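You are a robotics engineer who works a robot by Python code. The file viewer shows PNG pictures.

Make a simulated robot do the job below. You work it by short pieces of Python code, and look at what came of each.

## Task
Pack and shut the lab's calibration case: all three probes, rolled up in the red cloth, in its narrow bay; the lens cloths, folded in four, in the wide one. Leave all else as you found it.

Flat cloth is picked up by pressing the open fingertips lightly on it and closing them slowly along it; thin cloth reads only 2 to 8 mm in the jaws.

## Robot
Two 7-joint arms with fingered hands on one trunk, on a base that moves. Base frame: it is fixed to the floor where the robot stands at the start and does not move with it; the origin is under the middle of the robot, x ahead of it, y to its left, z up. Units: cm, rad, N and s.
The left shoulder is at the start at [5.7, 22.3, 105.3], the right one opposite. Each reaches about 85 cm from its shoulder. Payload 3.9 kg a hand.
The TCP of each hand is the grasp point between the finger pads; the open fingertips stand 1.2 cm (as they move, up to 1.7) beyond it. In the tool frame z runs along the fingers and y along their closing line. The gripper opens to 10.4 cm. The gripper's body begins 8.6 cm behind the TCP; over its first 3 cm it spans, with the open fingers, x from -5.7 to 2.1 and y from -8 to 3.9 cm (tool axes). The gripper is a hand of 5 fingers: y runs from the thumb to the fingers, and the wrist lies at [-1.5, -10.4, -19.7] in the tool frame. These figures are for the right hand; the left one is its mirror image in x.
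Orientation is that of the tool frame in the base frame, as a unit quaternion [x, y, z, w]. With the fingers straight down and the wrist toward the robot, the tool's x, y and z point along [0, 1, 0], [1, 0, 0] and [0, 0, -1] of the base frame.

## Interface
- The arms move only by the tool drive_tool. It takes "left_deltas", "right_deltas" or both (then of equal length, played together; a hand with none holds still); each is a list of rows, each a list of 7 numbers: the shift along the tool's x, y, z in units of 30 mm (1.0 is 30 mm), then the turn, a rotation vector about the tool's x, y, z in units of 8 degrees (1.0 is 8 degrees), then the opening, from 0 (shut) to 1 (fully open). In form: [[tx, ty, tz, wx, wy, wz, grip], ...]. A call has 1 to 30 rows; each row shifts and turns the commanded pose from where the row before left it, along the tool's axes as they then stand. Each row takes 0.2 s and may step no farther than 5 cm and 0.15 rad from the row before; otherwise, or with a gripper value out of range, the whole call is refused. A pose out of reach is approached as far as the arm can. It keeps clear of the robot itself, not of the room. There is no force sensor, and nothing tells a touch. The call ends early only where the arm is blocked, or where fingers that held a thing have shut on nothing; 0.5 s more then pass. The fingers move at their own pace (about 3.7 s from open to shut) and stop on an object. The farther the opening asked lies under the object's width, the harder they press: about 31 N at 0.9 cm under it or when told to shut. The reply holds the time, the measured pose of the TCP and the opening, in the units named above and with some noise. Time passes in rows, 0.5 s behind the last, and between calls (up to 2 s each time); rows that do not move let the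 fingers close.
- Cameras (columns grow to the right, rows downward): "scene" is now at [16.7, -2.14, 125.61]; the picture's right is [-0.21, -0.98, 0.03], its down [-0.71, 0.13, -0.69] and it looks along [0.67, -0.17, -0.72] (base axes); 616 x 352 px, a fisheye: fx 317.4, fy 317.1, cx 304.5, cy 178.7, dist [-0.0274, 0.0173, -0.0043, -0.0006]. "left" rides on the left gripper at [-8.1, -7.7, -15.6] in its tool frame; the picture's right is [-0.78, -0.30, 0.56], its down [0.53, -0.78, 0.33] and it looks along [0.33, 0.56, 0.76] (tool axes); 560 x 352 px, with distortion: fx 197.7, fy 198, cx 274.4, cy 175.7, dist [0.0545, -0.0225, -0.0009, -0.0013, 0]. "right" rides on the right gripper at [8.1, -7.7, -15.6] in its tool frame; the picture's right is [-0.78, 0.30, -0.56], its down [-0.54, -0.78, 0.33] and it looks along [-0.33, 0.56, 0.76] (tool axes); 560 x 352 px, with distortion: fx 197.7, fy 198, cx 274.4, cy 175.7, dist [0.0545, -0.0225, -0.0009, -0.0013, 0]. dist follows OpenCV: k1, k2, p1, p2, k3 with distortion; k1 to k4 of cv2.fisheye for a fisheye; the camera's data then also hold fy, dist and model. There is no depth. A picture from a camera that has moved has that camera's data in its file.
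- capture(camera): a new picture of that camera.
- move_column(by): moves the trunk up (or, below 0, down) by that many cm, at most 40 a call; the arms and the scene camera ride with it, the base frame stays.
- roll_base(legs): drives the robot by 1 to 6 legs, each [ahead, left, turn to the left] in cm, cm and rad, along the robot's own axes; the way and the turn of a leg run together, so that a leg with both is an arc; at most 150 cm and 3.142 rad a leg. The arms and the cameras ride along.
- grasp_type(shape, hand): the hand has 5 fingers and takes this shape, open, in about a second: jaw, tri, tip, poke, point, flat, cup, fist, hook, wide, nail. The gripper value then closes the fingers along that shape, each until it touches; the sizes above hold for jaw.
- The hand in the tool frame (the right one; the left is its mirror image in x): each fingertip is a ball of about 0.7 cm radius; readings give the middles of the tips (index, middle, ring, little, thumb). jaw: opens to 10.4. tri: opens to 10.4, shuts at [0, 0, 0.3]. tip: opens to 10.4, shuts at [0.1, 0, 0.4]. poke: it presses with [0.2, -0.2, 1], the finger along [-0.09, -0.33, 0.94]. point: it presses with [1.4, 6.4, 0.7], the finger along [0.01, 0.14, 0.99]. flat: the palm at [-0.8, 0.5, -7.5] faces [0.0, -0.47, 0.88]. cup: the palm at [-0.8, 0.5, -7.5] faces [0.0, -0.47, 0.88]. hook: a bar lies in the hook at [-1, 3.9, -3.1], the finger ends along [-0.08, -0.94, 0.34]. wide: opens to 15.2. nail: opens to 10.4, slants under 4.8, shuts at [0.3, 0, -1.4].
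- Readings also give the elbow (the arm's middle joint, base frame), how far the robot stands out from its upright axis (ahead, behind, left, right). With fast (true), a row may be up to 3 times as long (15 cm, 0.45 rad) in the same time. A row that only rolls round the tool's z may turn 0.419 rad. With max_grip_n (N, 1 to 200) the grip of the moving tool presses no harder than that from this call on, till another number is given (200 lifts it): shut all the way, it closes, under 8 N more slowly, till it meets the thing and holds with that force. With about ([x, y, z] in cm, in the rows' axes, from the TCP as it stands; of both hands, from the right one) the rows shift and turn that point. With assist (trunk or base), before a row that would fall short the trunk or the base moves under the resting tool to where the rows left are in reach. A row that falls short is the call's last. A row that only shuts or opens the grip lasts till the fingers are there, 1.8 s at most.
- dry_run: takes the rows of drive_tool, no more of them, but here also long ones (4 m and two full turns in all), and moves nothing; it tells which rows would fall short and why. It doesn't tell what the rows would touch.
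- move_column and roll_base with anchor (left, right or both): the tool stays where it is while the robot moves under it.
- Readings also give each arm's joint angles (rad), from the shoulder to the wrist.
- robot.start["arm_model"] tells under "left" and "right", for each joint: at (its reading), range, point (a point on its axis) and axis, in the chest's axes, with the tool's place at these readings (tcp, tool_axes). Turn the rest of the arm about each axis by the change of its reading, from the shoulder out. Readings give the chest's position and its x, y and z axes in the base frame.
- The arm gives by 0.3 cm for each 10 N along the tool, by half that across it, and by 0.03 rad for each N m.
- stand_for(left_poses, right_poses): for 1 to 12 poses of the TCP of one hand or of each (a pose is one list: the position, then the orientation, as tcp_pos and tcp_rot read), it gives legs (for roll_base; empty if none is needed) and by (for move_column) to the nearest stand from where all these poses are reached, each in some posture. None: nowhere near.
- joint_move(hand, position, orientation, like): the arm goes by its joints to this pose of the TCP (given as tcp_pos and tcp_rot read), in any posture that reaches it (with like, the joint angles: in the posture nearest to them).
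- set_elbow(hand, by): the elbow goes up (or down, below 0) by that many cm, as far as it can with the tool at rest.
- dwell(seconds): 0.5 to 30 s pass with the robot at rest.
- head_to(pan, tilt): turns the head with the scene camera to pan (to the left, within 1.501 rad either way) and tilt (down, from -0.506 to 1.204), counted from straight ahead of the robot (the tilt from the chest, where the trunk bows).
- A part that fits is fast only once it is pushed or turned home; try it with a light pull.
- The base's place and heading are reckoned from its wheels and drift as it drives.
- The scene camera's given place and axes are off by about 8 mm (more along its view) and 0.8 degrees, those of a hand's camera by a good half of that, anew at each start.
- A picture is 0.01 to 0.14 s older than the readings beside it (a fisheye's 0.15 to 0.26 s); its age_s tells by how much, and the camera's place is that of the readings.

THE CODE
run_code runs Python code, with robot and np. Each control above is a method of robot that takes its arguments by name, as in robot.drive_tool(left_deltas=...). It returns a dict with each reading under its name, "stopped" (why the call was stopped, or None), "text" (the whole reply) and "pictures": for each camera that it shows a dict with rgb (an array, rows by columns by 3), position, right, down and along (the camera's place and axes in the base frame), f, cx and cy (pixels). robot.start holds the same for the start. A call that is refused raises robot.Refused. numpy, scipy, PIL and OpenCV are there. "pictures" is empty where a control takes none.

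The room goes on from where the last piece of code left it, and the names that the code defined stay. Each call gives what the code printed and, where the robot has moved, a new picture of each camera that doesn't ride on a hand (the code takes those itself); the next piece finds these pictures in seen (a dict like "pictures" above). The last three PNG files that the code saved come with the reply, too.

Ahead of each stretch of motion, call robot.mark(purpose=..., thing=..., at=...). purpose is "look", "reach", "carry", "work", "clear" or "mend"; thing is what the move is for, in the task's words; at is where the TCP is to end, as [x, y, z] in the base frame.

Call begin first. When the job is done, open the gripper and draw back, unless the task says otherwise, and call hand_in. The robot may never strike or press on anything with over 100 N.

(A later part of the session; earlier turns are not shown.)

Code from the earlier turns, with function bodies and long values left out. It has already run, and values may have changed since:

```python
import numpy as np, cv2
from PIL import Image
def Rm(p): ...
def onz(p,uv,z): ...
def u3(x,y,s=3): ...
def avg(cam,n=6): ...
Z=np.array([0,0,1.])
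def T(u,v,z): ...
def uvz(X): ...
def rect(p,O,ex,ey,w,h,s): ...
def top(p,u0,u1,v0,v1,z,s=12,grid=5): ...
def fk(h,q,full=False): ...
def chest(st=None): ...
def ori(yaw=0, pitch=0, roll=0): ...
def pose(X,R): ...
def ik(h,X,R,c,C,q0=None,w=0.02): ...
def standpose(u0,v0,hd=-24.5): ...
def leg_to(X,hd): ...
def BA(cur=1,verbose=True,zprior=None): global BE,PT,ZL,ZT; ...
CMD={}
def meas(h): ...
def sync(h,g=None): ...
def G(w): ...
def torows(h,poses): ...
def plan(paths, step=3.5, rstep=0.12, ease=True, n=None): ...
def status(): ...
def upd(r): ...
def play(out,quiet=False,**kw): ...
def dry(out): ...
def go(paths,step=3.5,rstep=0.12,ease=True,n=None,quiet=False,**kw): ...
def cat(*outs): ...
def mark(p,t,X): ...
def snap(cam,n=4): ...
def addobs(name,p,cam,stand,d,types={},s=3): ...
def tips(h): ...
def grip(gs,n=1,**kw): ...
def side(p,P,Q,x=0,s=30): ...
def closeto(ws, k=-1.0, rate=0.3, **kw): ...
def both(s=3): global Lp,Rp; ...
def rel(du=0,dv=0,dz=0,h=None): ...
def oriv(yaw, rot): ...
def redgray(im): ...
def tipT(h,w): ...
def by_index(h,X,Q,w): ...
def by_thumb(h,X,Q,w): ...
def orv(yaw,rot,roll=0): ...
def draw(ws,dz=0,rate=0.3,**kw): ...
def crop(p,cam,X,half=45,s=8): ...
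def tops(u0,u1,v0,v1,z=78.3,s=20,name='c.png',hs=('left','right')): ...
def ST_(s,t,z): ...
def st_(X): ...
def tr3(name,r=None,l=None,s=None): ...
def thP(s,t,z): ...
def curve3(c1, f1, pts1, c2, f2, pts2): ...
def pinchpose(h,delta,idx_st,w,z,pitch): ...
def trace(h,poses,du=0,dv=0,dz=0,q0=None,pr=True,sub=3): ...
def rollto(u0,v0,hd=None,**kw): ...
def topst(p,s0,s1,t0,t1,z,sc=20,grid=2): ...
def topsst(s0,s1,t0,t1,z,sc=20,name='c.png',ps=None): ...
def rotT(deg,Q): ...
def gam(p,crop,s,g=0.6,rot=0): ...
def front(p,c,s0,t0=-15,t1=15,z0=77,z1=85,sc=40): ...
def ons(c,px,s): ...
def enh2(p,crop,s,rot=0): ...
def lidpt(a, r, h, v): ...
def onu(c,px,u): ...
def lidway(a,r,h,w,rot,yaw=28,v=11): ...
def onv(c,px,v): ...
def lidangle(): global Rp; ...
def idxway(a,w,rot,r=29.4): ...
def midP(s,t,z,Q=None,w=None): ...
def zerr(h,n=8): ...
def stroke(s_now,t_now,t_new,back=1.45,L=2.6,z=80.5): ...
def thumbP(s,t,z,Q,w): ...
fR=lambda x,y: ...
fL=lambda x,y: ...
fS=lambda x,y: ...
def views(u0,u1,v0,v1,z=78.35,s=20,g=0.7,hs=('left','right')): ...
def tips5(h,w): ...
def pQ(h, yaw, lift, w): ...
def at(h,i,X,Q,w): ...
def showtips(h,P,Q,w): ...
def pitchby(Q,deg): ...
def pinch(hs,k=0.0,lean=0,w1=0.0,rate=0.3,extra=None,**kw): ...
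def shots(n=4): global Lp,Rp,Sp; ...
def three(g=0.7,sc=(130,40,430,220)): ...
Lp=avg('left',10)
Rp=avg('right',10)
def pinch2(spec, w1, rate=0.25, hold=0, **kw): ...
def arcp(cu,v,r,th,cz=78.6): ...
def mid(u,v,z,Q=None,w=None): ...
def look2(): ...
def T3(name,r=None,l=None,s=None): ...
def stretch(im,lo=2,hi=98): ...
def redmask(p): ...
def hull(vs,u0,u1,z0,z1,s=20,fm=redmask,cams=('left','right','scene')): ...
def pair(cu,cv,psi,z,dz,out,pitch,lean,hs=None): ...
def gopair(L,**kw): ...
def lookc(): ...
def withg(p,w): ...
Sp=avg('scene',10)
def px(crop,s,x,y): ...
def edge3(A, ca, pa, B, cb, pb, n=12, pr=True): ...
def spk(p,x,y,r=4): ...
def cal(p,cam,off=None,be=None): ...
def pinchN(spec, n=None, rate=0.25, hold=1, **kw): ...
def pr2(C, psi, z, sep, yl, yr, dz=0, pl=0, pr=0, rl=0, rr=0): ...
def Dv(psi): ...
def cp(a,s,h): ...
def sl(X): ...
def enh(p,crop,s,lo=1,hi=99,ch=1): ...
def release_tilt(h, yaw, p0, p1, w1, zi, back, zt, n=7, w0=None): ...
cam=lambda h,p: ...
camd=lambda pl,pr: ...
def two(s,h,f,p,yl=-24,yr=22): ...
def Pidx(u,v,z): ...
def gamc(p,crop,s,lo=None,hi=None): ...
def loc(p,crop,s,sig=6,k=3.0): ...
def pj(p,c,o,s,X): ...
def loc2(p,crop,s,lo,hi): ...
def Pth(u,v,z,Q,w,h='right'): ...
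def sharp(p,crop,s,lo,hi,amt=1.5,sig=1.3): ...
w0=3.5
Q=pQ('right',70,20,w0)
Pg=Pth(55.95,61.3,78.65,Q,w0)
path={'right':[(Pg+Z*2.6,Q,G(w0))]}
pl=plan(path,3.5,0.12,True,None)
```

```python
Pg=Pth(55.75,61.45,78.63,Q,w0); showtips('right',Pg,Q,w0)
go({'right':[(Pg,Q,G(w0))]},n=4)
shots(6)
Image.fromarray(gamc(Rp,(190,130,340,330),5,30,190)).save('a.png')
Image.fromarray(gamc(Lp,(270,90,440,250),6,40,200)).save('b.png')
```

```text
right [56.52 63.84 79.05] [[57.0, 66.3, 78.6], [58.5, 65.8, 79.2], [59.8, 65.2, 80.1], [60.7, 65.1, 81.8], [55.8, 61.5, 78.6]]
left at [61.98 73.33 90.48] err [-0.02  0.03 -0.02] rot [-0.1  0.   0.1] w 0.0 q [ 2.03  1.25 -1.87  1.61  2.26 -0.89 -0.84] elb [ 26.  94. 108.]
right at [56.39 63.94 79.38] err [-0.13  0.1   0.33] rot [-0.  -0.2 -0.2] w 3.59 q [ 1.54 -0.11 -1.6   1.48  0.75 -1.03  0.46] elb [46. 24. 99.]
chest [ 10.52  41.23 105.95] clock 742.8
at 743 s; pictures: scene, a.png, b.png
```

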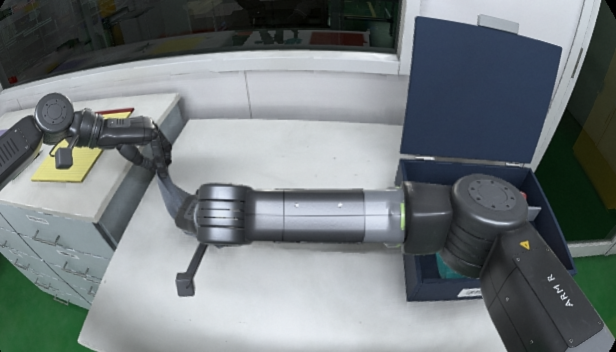

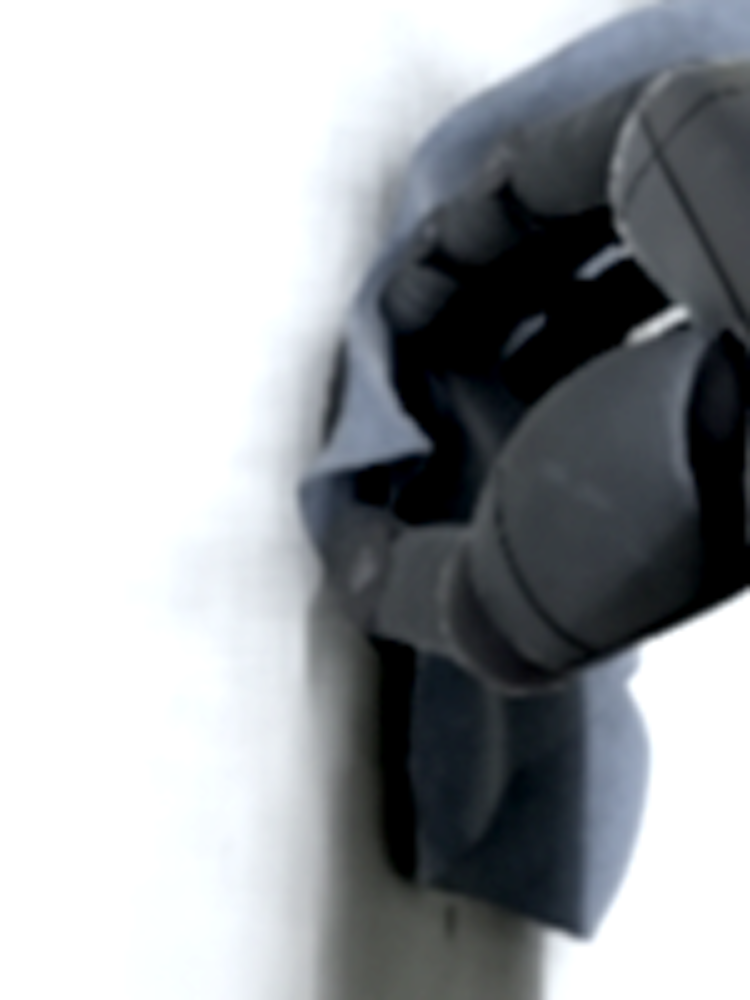

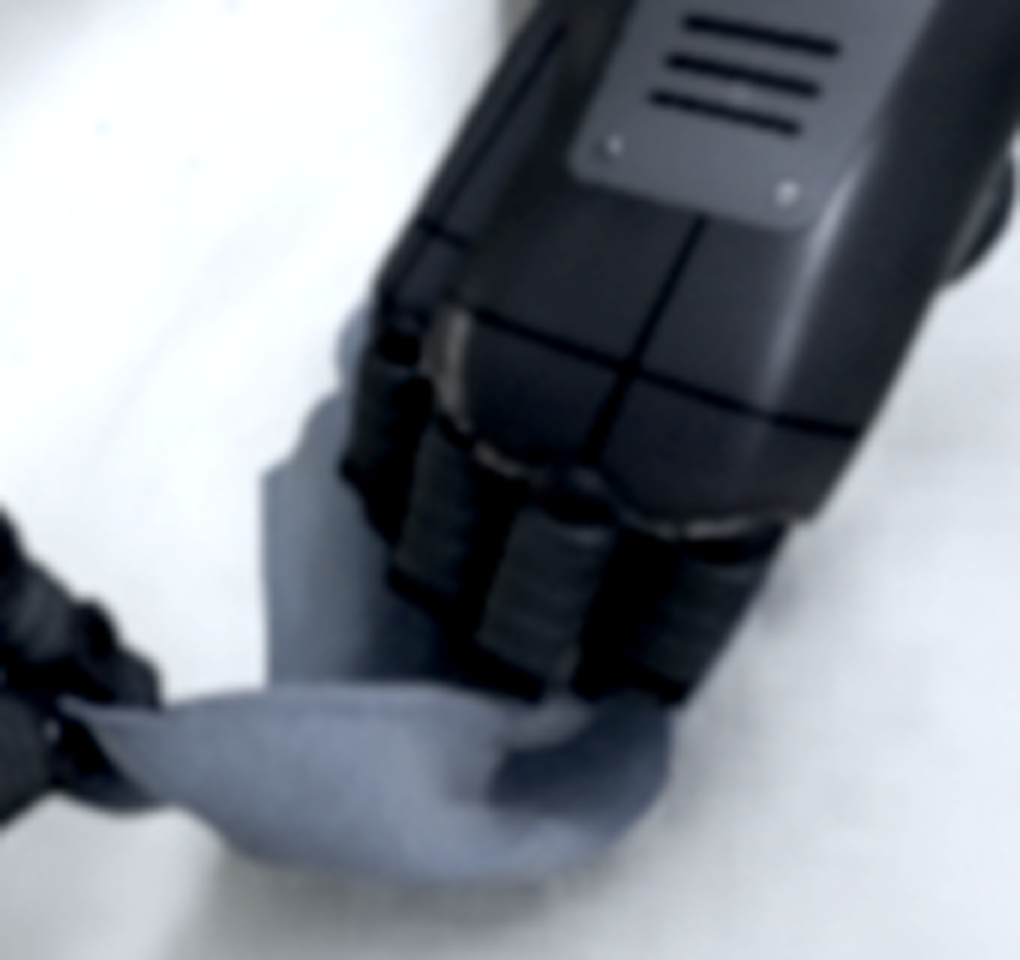

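```python
shots(16)
Image.fromarray(gamc(Rp,(235,165,305,265),11,20,150)).save('a.png')
Image.fromarray(sharp(Rp,(235,165,305,265),11,20,140,1.0)).save('b.png')
Image.fromarray(gamc(Sp,(150,170,290,260),8,30,200)).save('c.png')
```

```text
at 743 s; pictures: a.png, b.png, c.png
```

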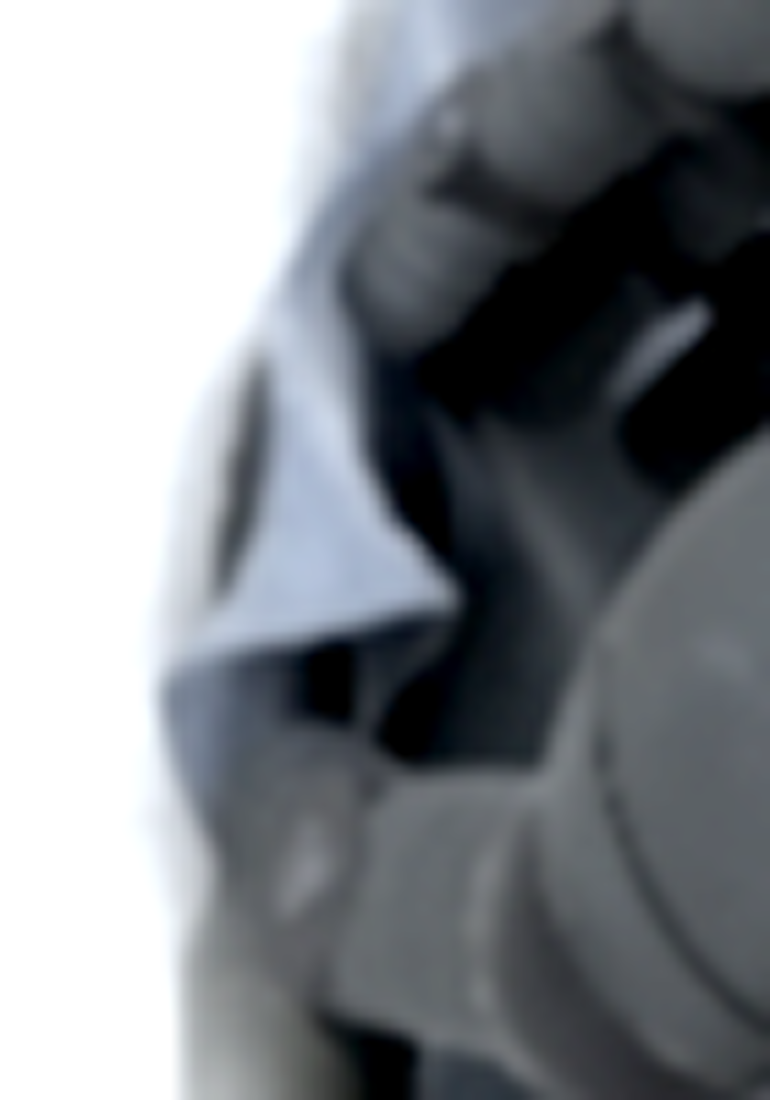

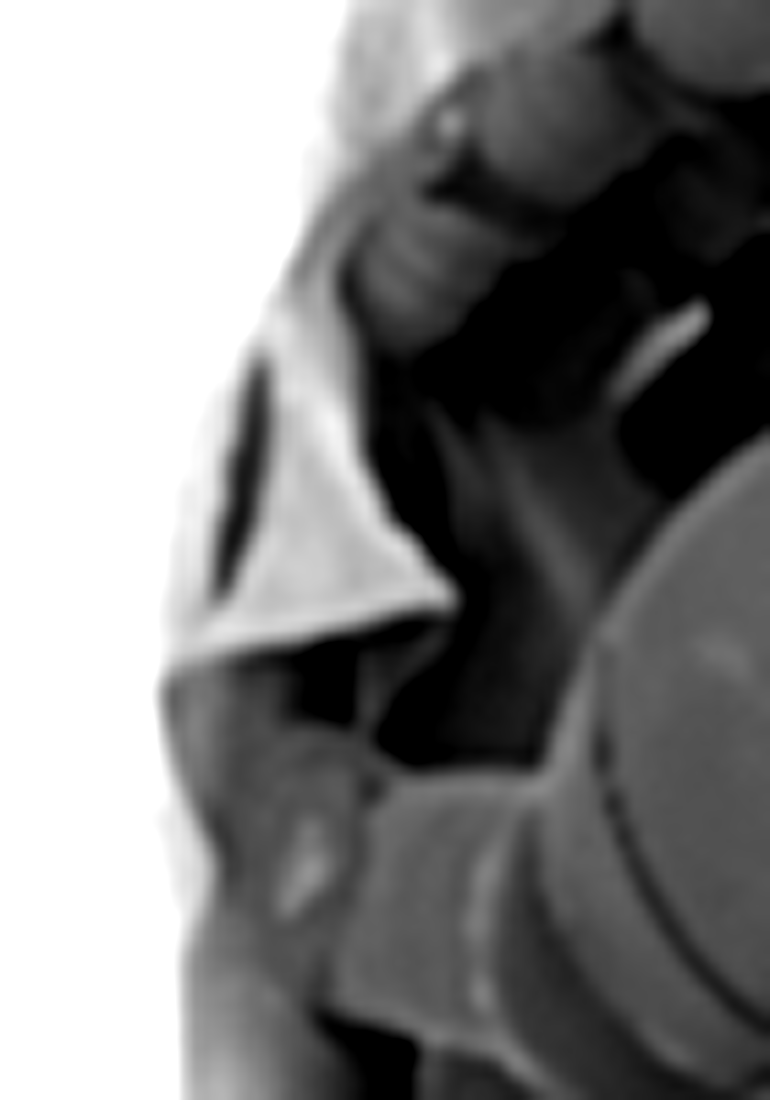

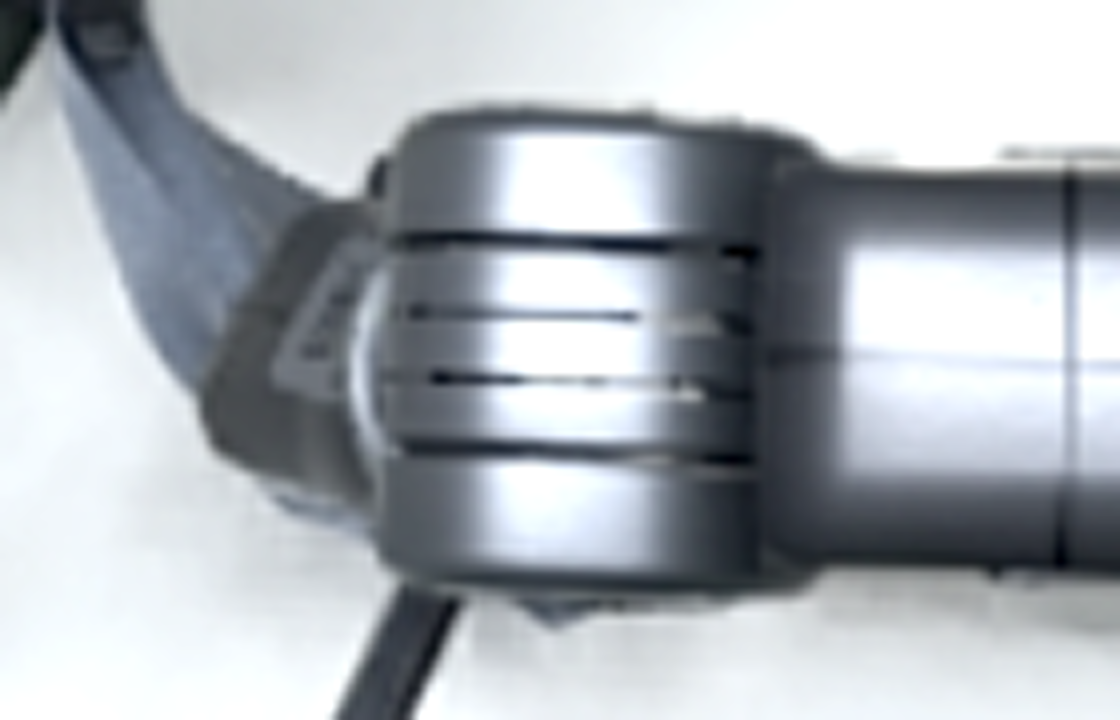

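```python
pinchN({'right':(0,0.0,0.1)},rate=0.3,hold=2,max_grip_n=15)
shots(8)
Image.fromarray(gamc(Rp,(190,130,340,330),5,30,190)).save('a.png')
Image.fromarray(gamc(Lp,(270,90,440,250),6,40,200)).save('b.png')
```

```text
left at [62.01 73.32 90.46] err [ 0.01  0.02 -0.04] rot [-0.1  0.   0.1] w 0.0 q [ 2.03  1.25 -1.87  1.62  2.26 -0.89 -0.84] elb [ 26.  94. 108.]
right at [56.56 63.91 79.35] err [0.04 0.07 0.2 ] rot [ 0.3 -0.4 -0.1] w 1.14 q [ 1.53 -0.1  -1.6   1.49  0.74 -1.02  0.46] elb [46. 24. 99.]
chest [ 10.58  41.24 105.94] clock 746.9
at 747 s; pictures: scene, a.png, b.png
```

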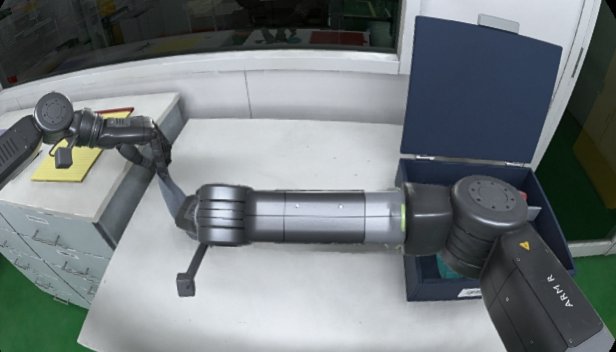

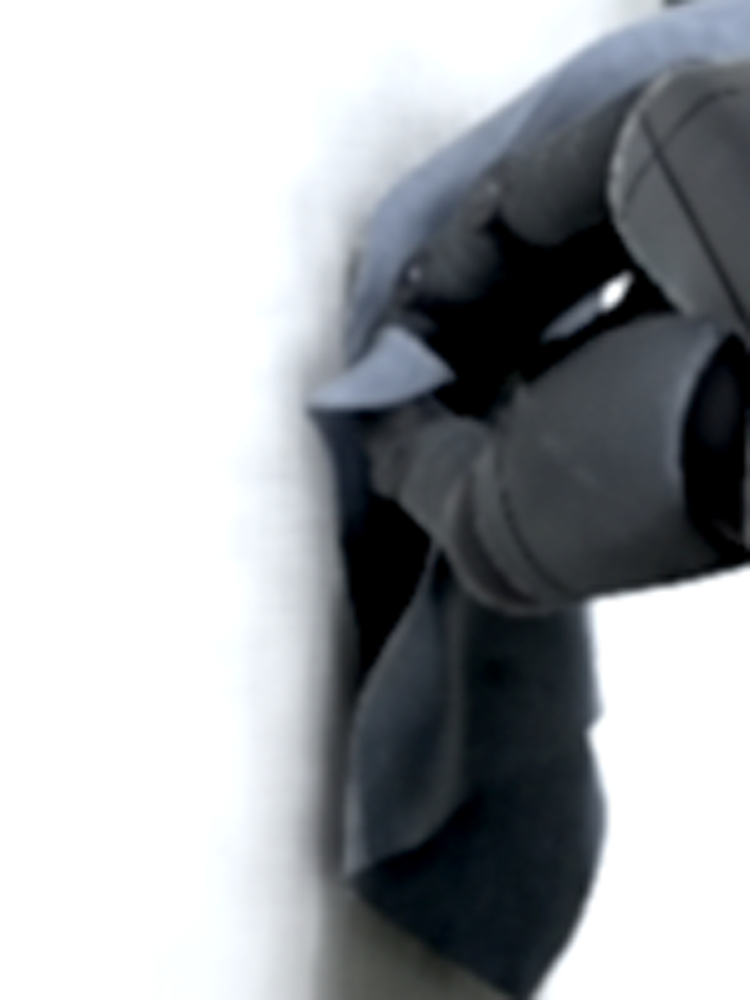

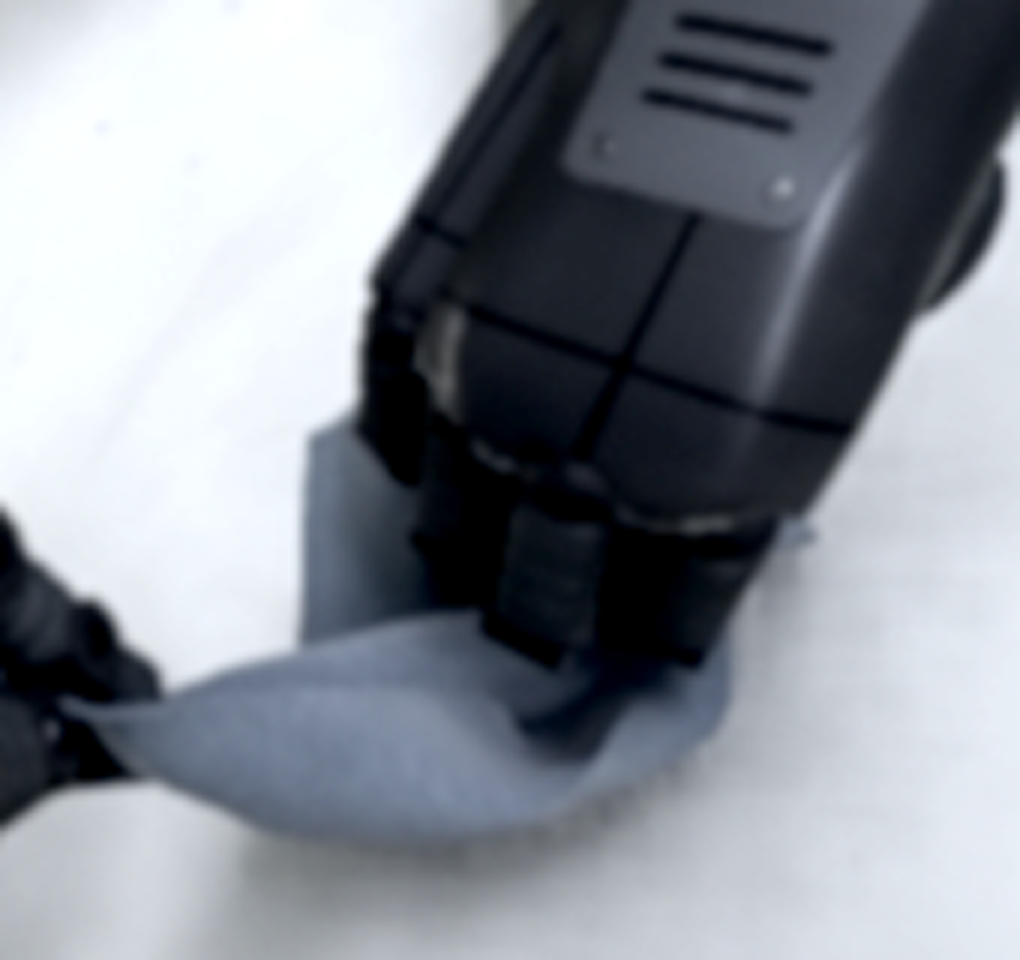

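```python
pL0,RL0,_=CMD['left']; pR0,RR0,_=CMD['right']
Lw=[(T(62,73,91.5),ori(-55,12),None),(T(61.5,71.5,97),ori(-50,9),None),(T(60.5,68.5,103),ori(-42,5),None),(T(60,66,107.5),ori(-35,0),None)]
Rw=[(T(56.8,63,81.8),RR0,None),(T(57.7,59,89),pQ('right',64,17,0.5),None),(T(59,53.8,98.2),pQ('right',55,12,0.5),None),(T(60,50.4,105),ori(45,0,-6),None)]
for a,b in zip(Lw,Rw): print(np.linalg.norm(a[0]-b[0]).round(1),camd(a,b))
pl=plan({'left':Lw,'right':Rw},1.8,0.1,True,None)
print(len(pl['left'])); r=dry(pl)
```

```text
14.9 22.6
15.3 22.0
15.5 17.9
15.8 12.5
20
DRY 20 every row is in reach
left fingertips at the last pose, as now bent (base frame): [[81.1, 34.5, 107.1], [83.3, 35.3, 106.9], [84.4, 36.6, 107.5], [85.7, 37.2, 108.7], [82.2, 35.1, 107.4]]
right fingertips at the last pose, as now bent (base frame): [[76.3, 21.9, 104.7], [76.8, 20.3, 104.9], [77.2, 18.7, 105.2], [77.8, 17.4, 106.7], [75.1, 21.1, 105.1]]
at 747 s; pictures: scene
```

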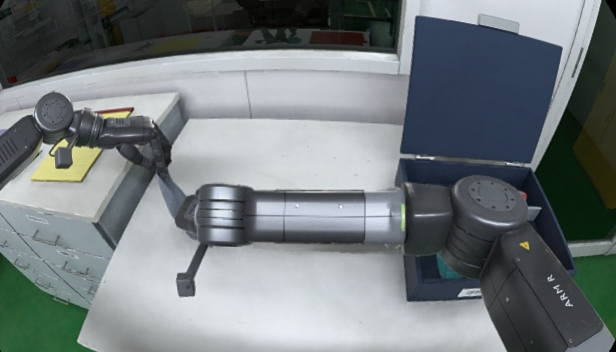

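```python
mark('work','grey lens cloth, spread it',T(60,50.4,105))
play(pl)
shots(8)
Image.fromarray(gam(Lp,(150,30,480,352),3,0.7)).save('a.png')
Image.fromarray(gam(Rp,(80,30,410,352),3,0.7)).save('b.png')
Image.fromarray(gam(Sp,(120,40,420,300),4,0.7)).save('c.png')
```

```text
left at [ 60.04  65.99 107.48] err [ 0.04 -0.01 -0.02] rot [ 0.   0.2 -0.2] w 0.0 q [ 2.48  0.99 -1.88  1.69  1.96 -1.21  0.07] elb [ 29.  90. 118.]
right at [ 59.93  50.29 104.96] err [-0.07 -0.11 -0.04] rot [-0.3  0.   0.1] w 0.65 q [ 1.93  0.14 -1.19  1.5   1.3  -1.5   0.54] elb [ 46.  16. 112.]
chest [ 10.62  41.16 106.02] clock 752.0
at 753 s; pictures: scene, a.png, b.png, c.png
```

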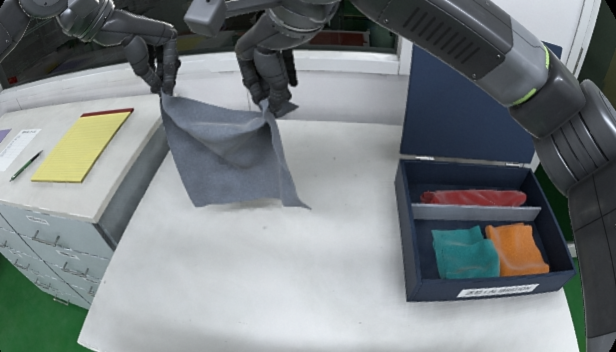

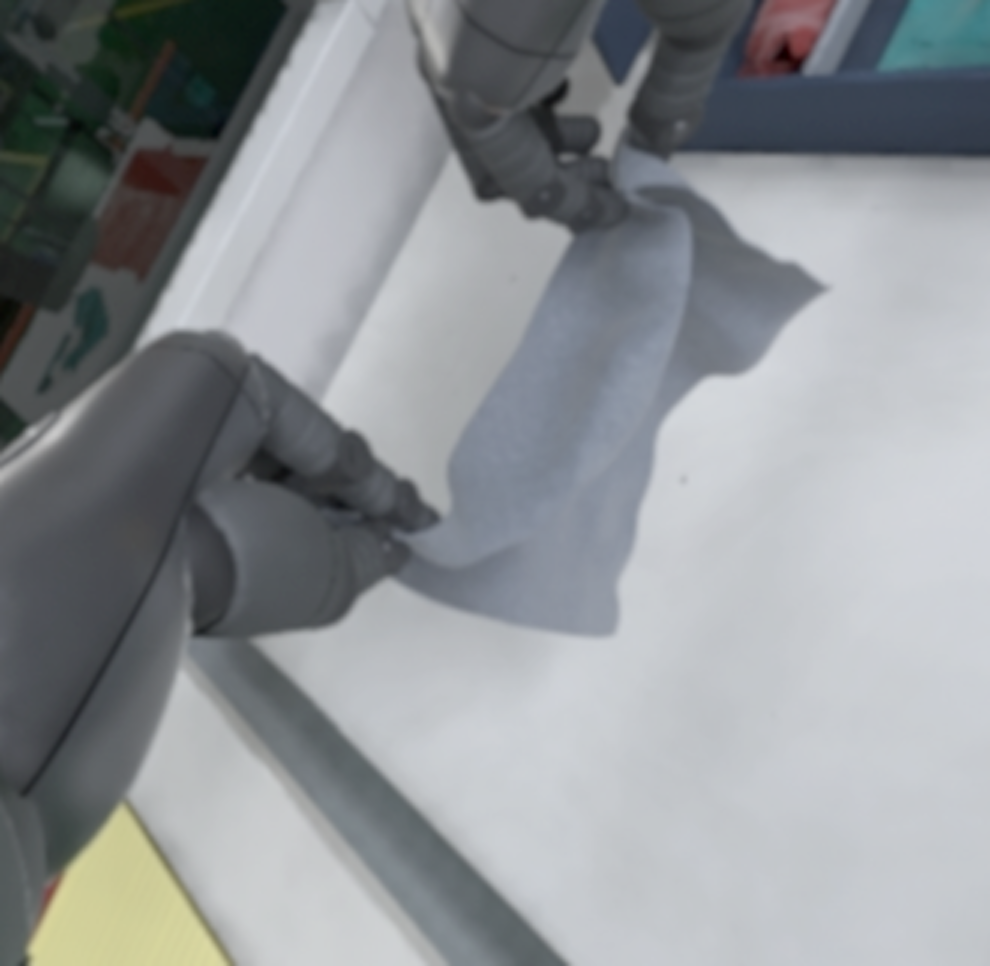

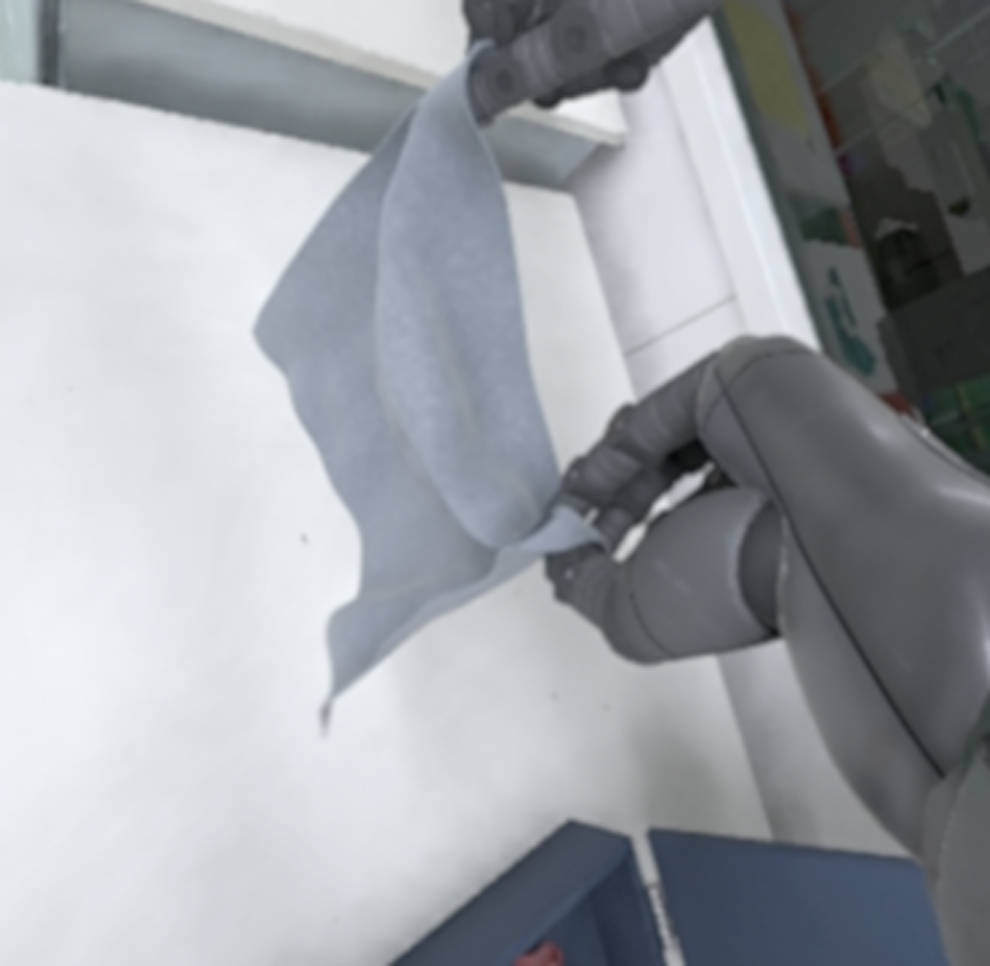

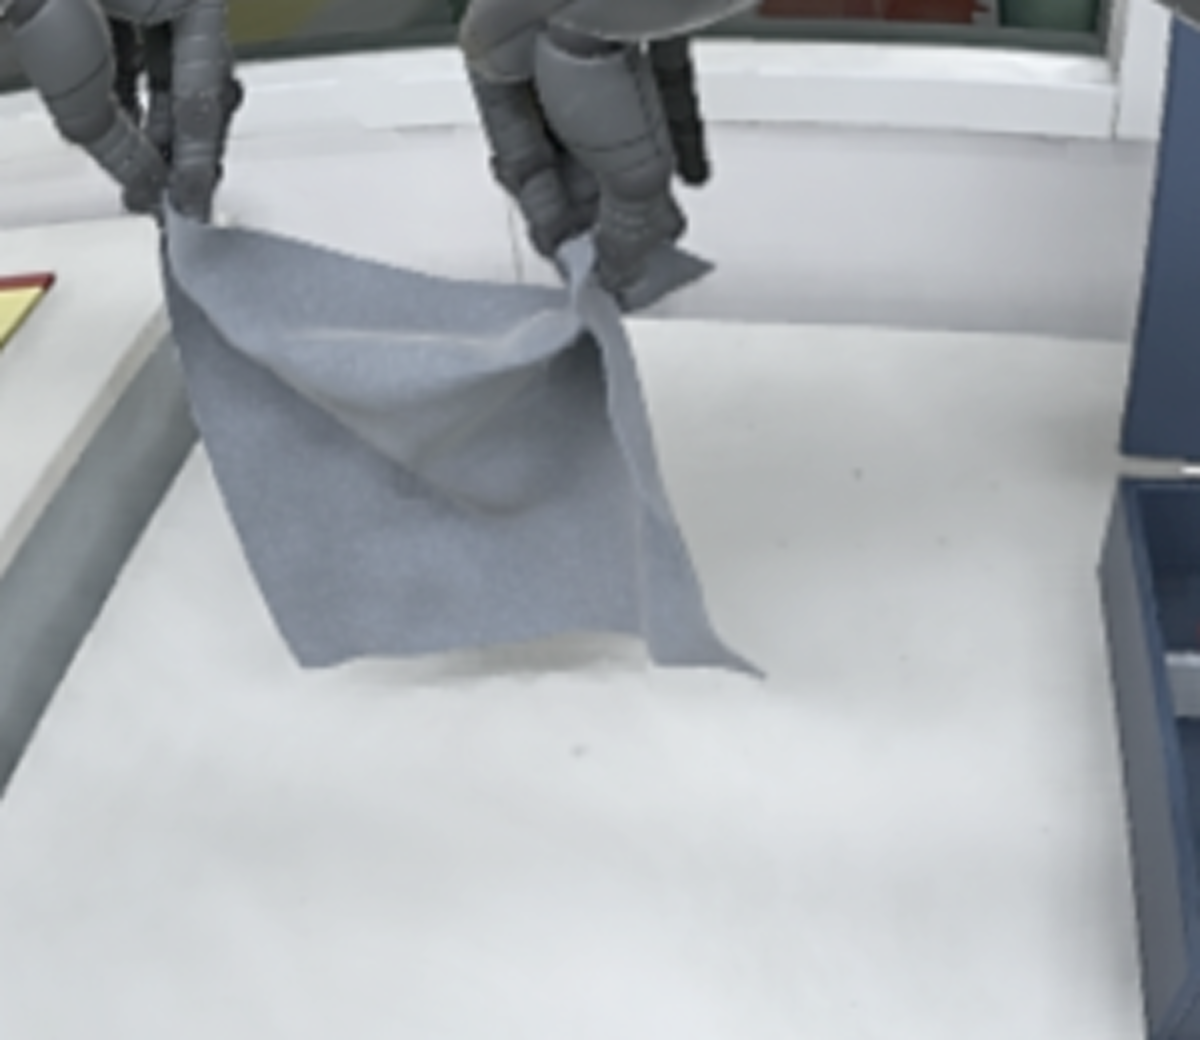

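```python
Lo=(150,30);Ro=(80,30);So=(120,40)
B_=T3('B',r=px(Ro,3,253,332),l=px(Lo,3,616,634),s=px(So,4,302,667))
D_=T3('D',r=px(Ro,3,323,738),l=px(Lo,3,832,288),s=px(So,4,767,679))
T3('Ptip',r=px(Ro,3,605,542),l=px(Lo,3,618,148),s=px(So,4,590,235))
T3('notch',r=px(Ro,3,328,615),l=px(Lo,3,745,374),s=px(So,4,652,665))
print('C ray',[uvz(onz(cal(Sp,'scene'),px(So,4,716,267),z)).round(1).tolist() for z in(102,103,104,105)])
print(uvz(tips('right')).round(1).tolist()); print(uvz(tips('left')).round(1).tolist())
Image.fromarray(gamc(Sp,(225,60,315,150),10,20,200)).save('c.png')
Image.fromarray(gamc(Lp,(310,30,410,130),9,20,200)).save('a.png')
Image.fromarray(gamc(Rp,(220,160,320,260),9,20,200)).save('b.png')
```

```text
B [58.02 65.9  85.82] [1.0, 0.5, 0.6]
D [55.29 45.06 90.07] [1.9, 1.7, 0.3]
Ptip [ 59.46  50.39 106.67] [4.5, 0.5, 3.6]
notch [57.39 49.83 88.17] [0.8, 0.5, 0.3]
C ray [[64.6, 47.5, 102.0], [63.0, 47.3, 103.0], [61.4, 47.1, 104.0], [59.7, 46.8, 105.0]]
[[60.2, 51.4, 104.5], [61.3, 50.1, 104.8], [62.4, 48.8, 105.2], [63.4, 48.0, 106.6], [59.7, 50.0, 104.9]]
[[59.6, 64.9, 107.1], [61.1, 66.7, 106.9], [61.6, 68.3, 107.5], [62.6, 69.3, 108.6], [60.2, 66.0, 107.4]]
at 753 s; pictures: c.png, a.png, b.png
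```

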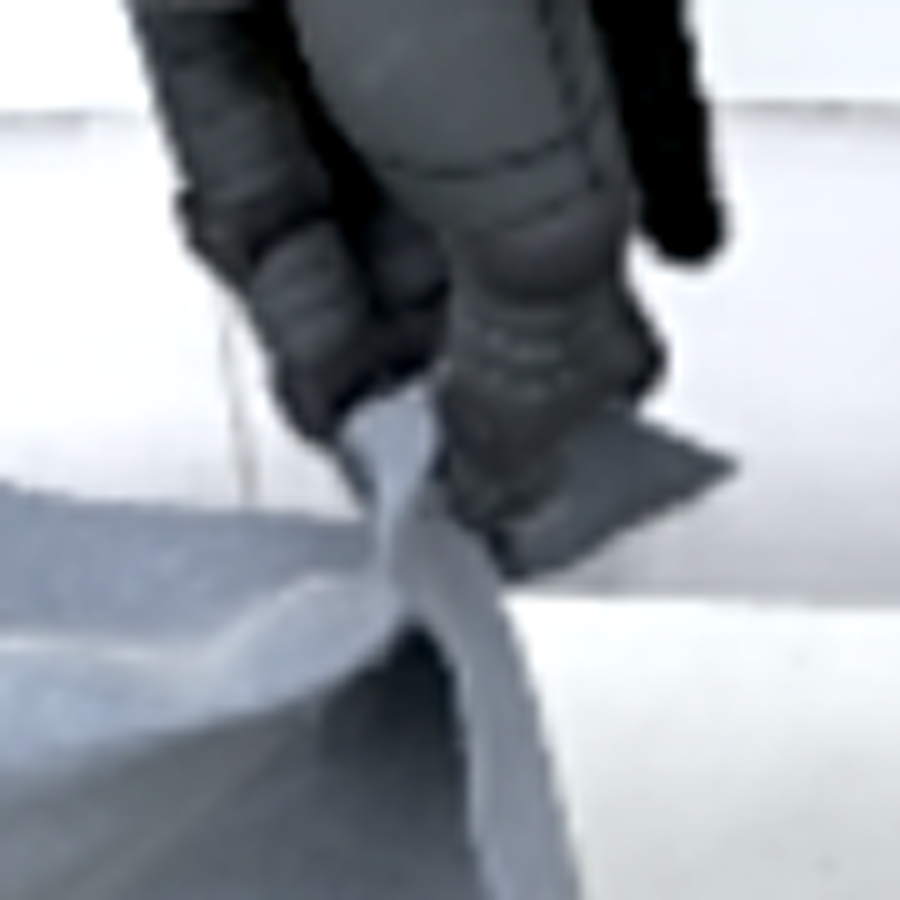

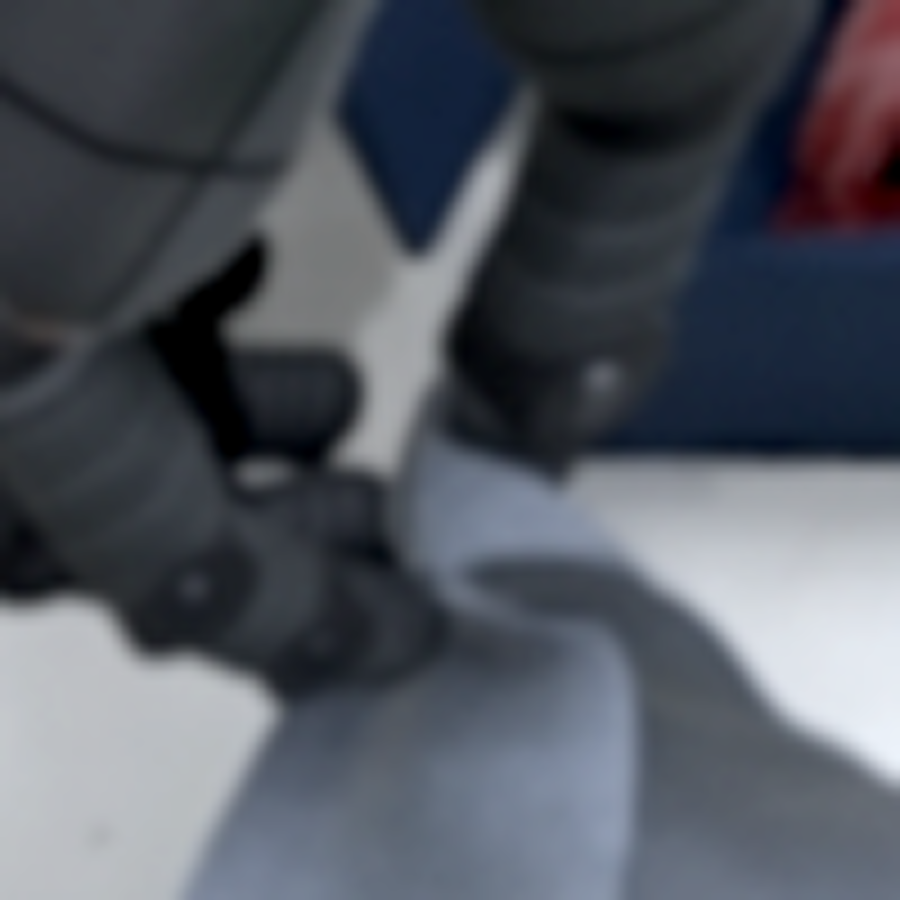

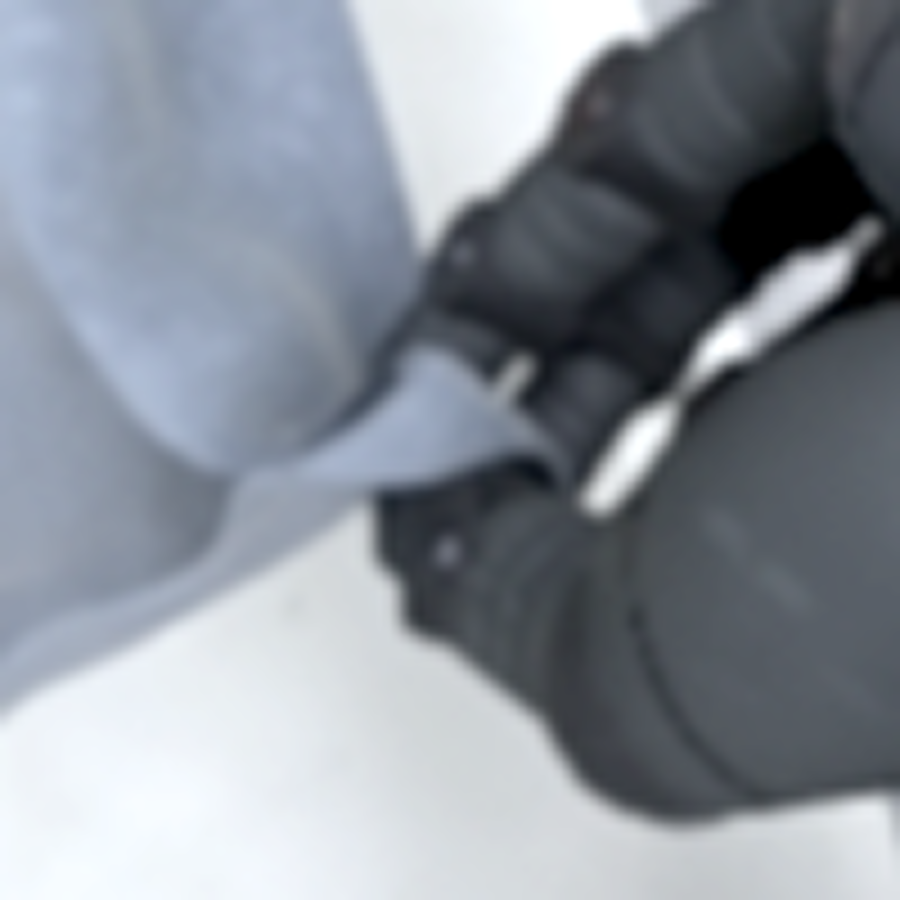

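```python
Lu=[(54,104.3),(52,100.8),(55,97.3),(60,92.8),(66,87.5),(71,83.2),(75.8,80.8)]
Ru=[(54,99.5),(52,95),(55,91.6),(59.4,87.6),(63.8,83.8),(67.3,81.4),(70.4,80.2)]
yr=[50,55,59,63,67,70,72]
Lw=[(T(u,66,z),ori(-35,0),None) for u,z in Lu]
Rw=[(T(u,50.3,z),pQ('right',y,6+(y-45)/27*9,0.6),None) for (u,z),y in zip(Ru,yr)]
for a,b in zip(Lw,Rw): print(np.linalg.norm(a[0]-b[0]).round(1),camd(a,b))
pl=plan({'left':Lw,'right':Rw},1.7,0.1,True,None)
print(len(pl['left'])); r=dry(pl)
```

```text
16.4 15.7
16.7 17.3
16.7 18.1
16.5 18.9
16.3 19.6
16.2 20.2
16.6 21.0
32
DRY 32 every row is in reach
left fingertips at the last pose, as now bent (base frame): [[93.9, 28.6, 81.1], [96.0, 29.6, 81.0], [97.1, 30.8, 81.6], [98.4, 31.3, 82.8], [94.9, 29.3, 81.4]]
right fingertips at the last pose, as now bent (base frame): [[84.1, 18.1, 80.2], [85.2, 16.9, 80.7], [86.0, 15.6, 81.2], [86.9, 14.7, 82.9], [83.5, 16.7, 80.4]]
at 753 s; pictures: scene
```

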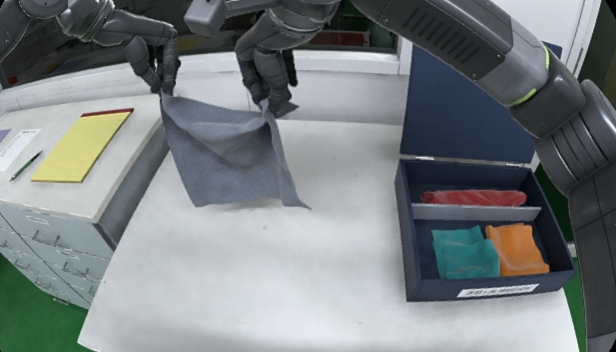

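```python
pl=plan({'left':Lw,'right':Rw},1.85,0.1,True,None); print(len(pl['left']))
mark('work','grey lens cloth, lay it flat',Rw[-1][0])
play(pl)
shots(8)
Image.fromarray(gam(Lp,(200,30,560,352),3,0.7)).save('a.png')
Image.fromarray(gam(Rp,(20,30,380,352),3,0.7)).save('b.png')
Image.fromarray(gam(Sp,(130,80,390,280),4,0.7)).save('c.png')
```

```text
29
left at [75.78 65.9  80.8 ] err [-0.02 -0.1   0.  ] rot [-0.  -0.2  0.2] w 0.0 q [ 1.85  0.71 -1.96  1.18  1.94 -0.69 -0.28] elb [ 40.  83. 108.]
right at [70.38 50.23 80.2 ] err [-0.02 -0.07  0.  ] rot [-0.1 -0.2 -0.1] w 0.65 q [ 1.5   0.22 -1.43  1.29  1.23 -0.78 -0.23] elb [46. 14. 98.]
chest [ 10.71  41.12 105.97] clock 759.1
at 759 s; pictures: scene, a.png, b.png, c.png
```

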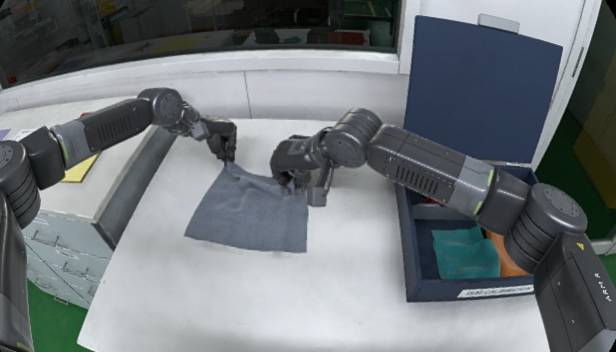

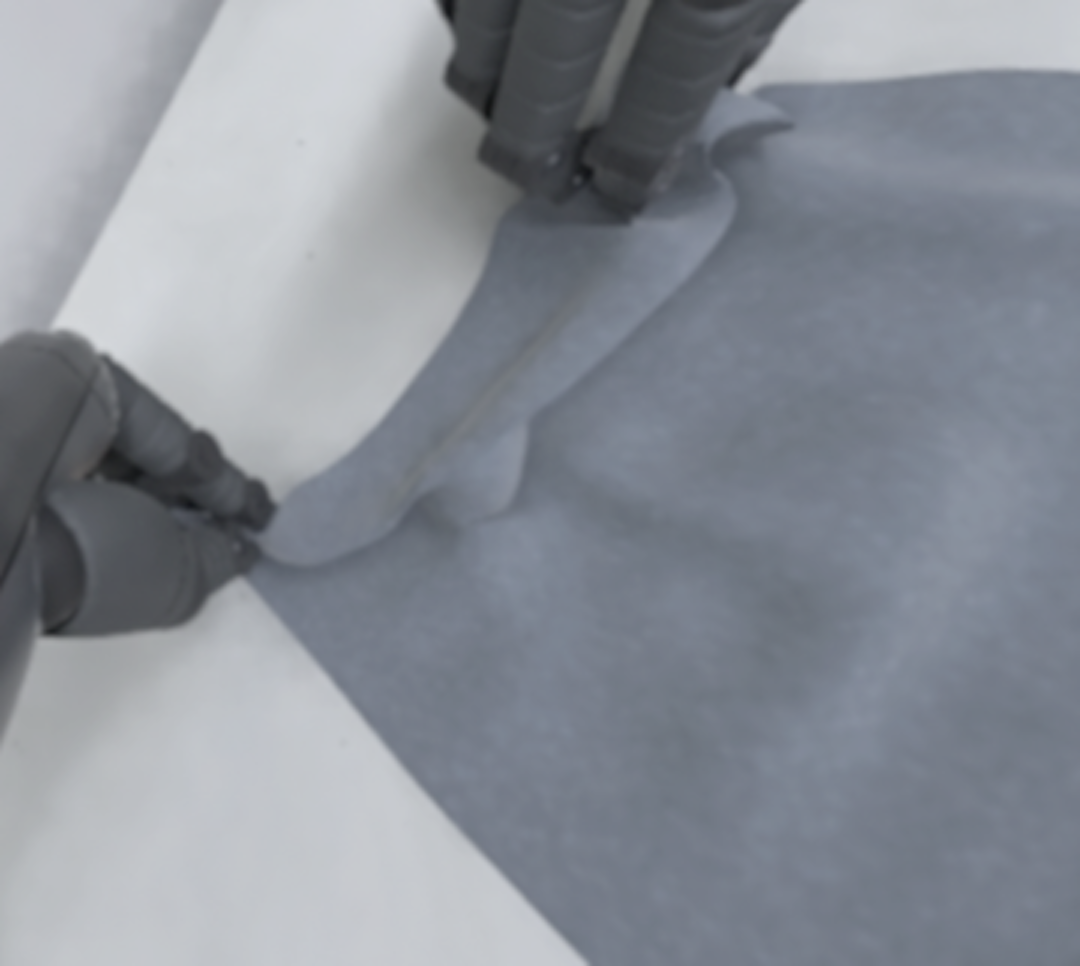

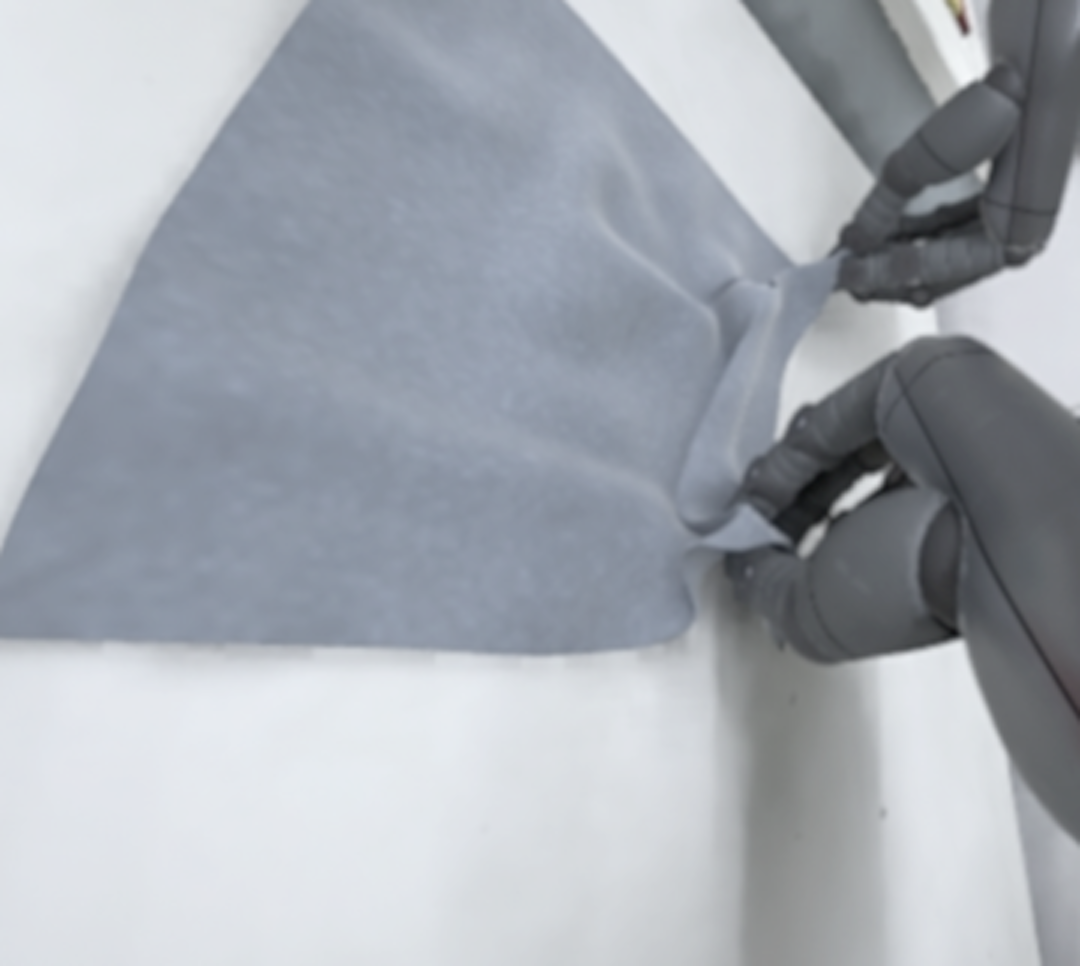

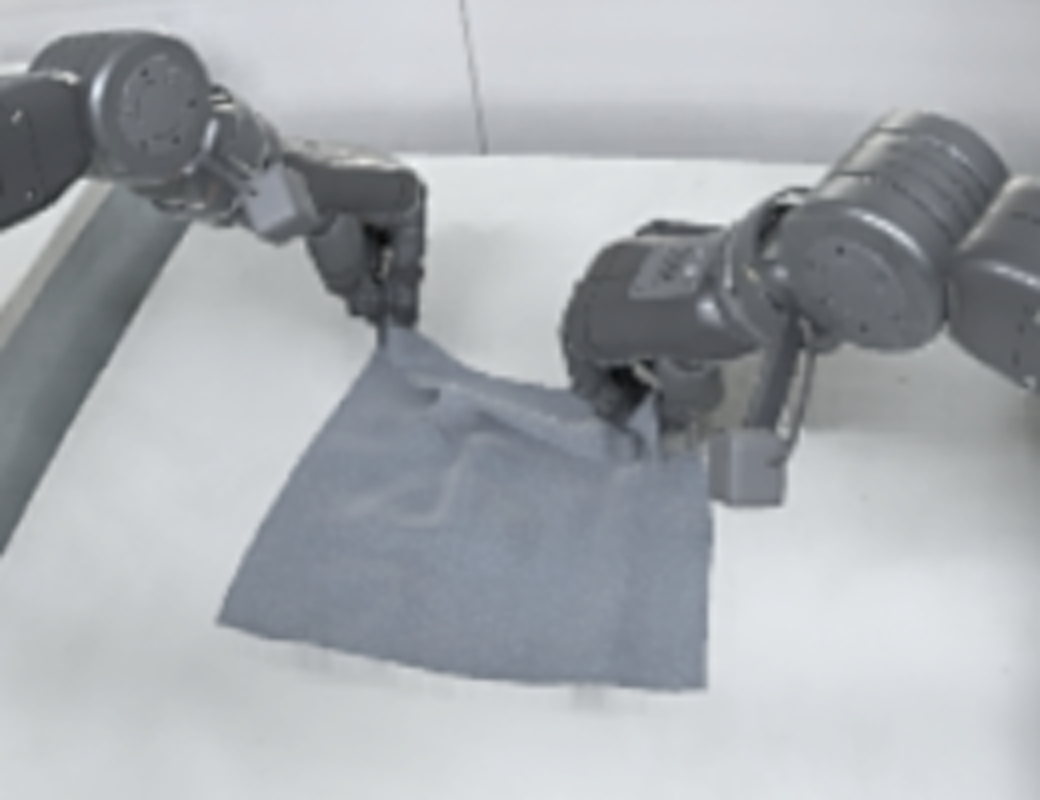

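```python
views(50,82,40,74,78.35,28,0.7)
```

```text
at 759 s; pictures: a.png, b.png, c.png
```

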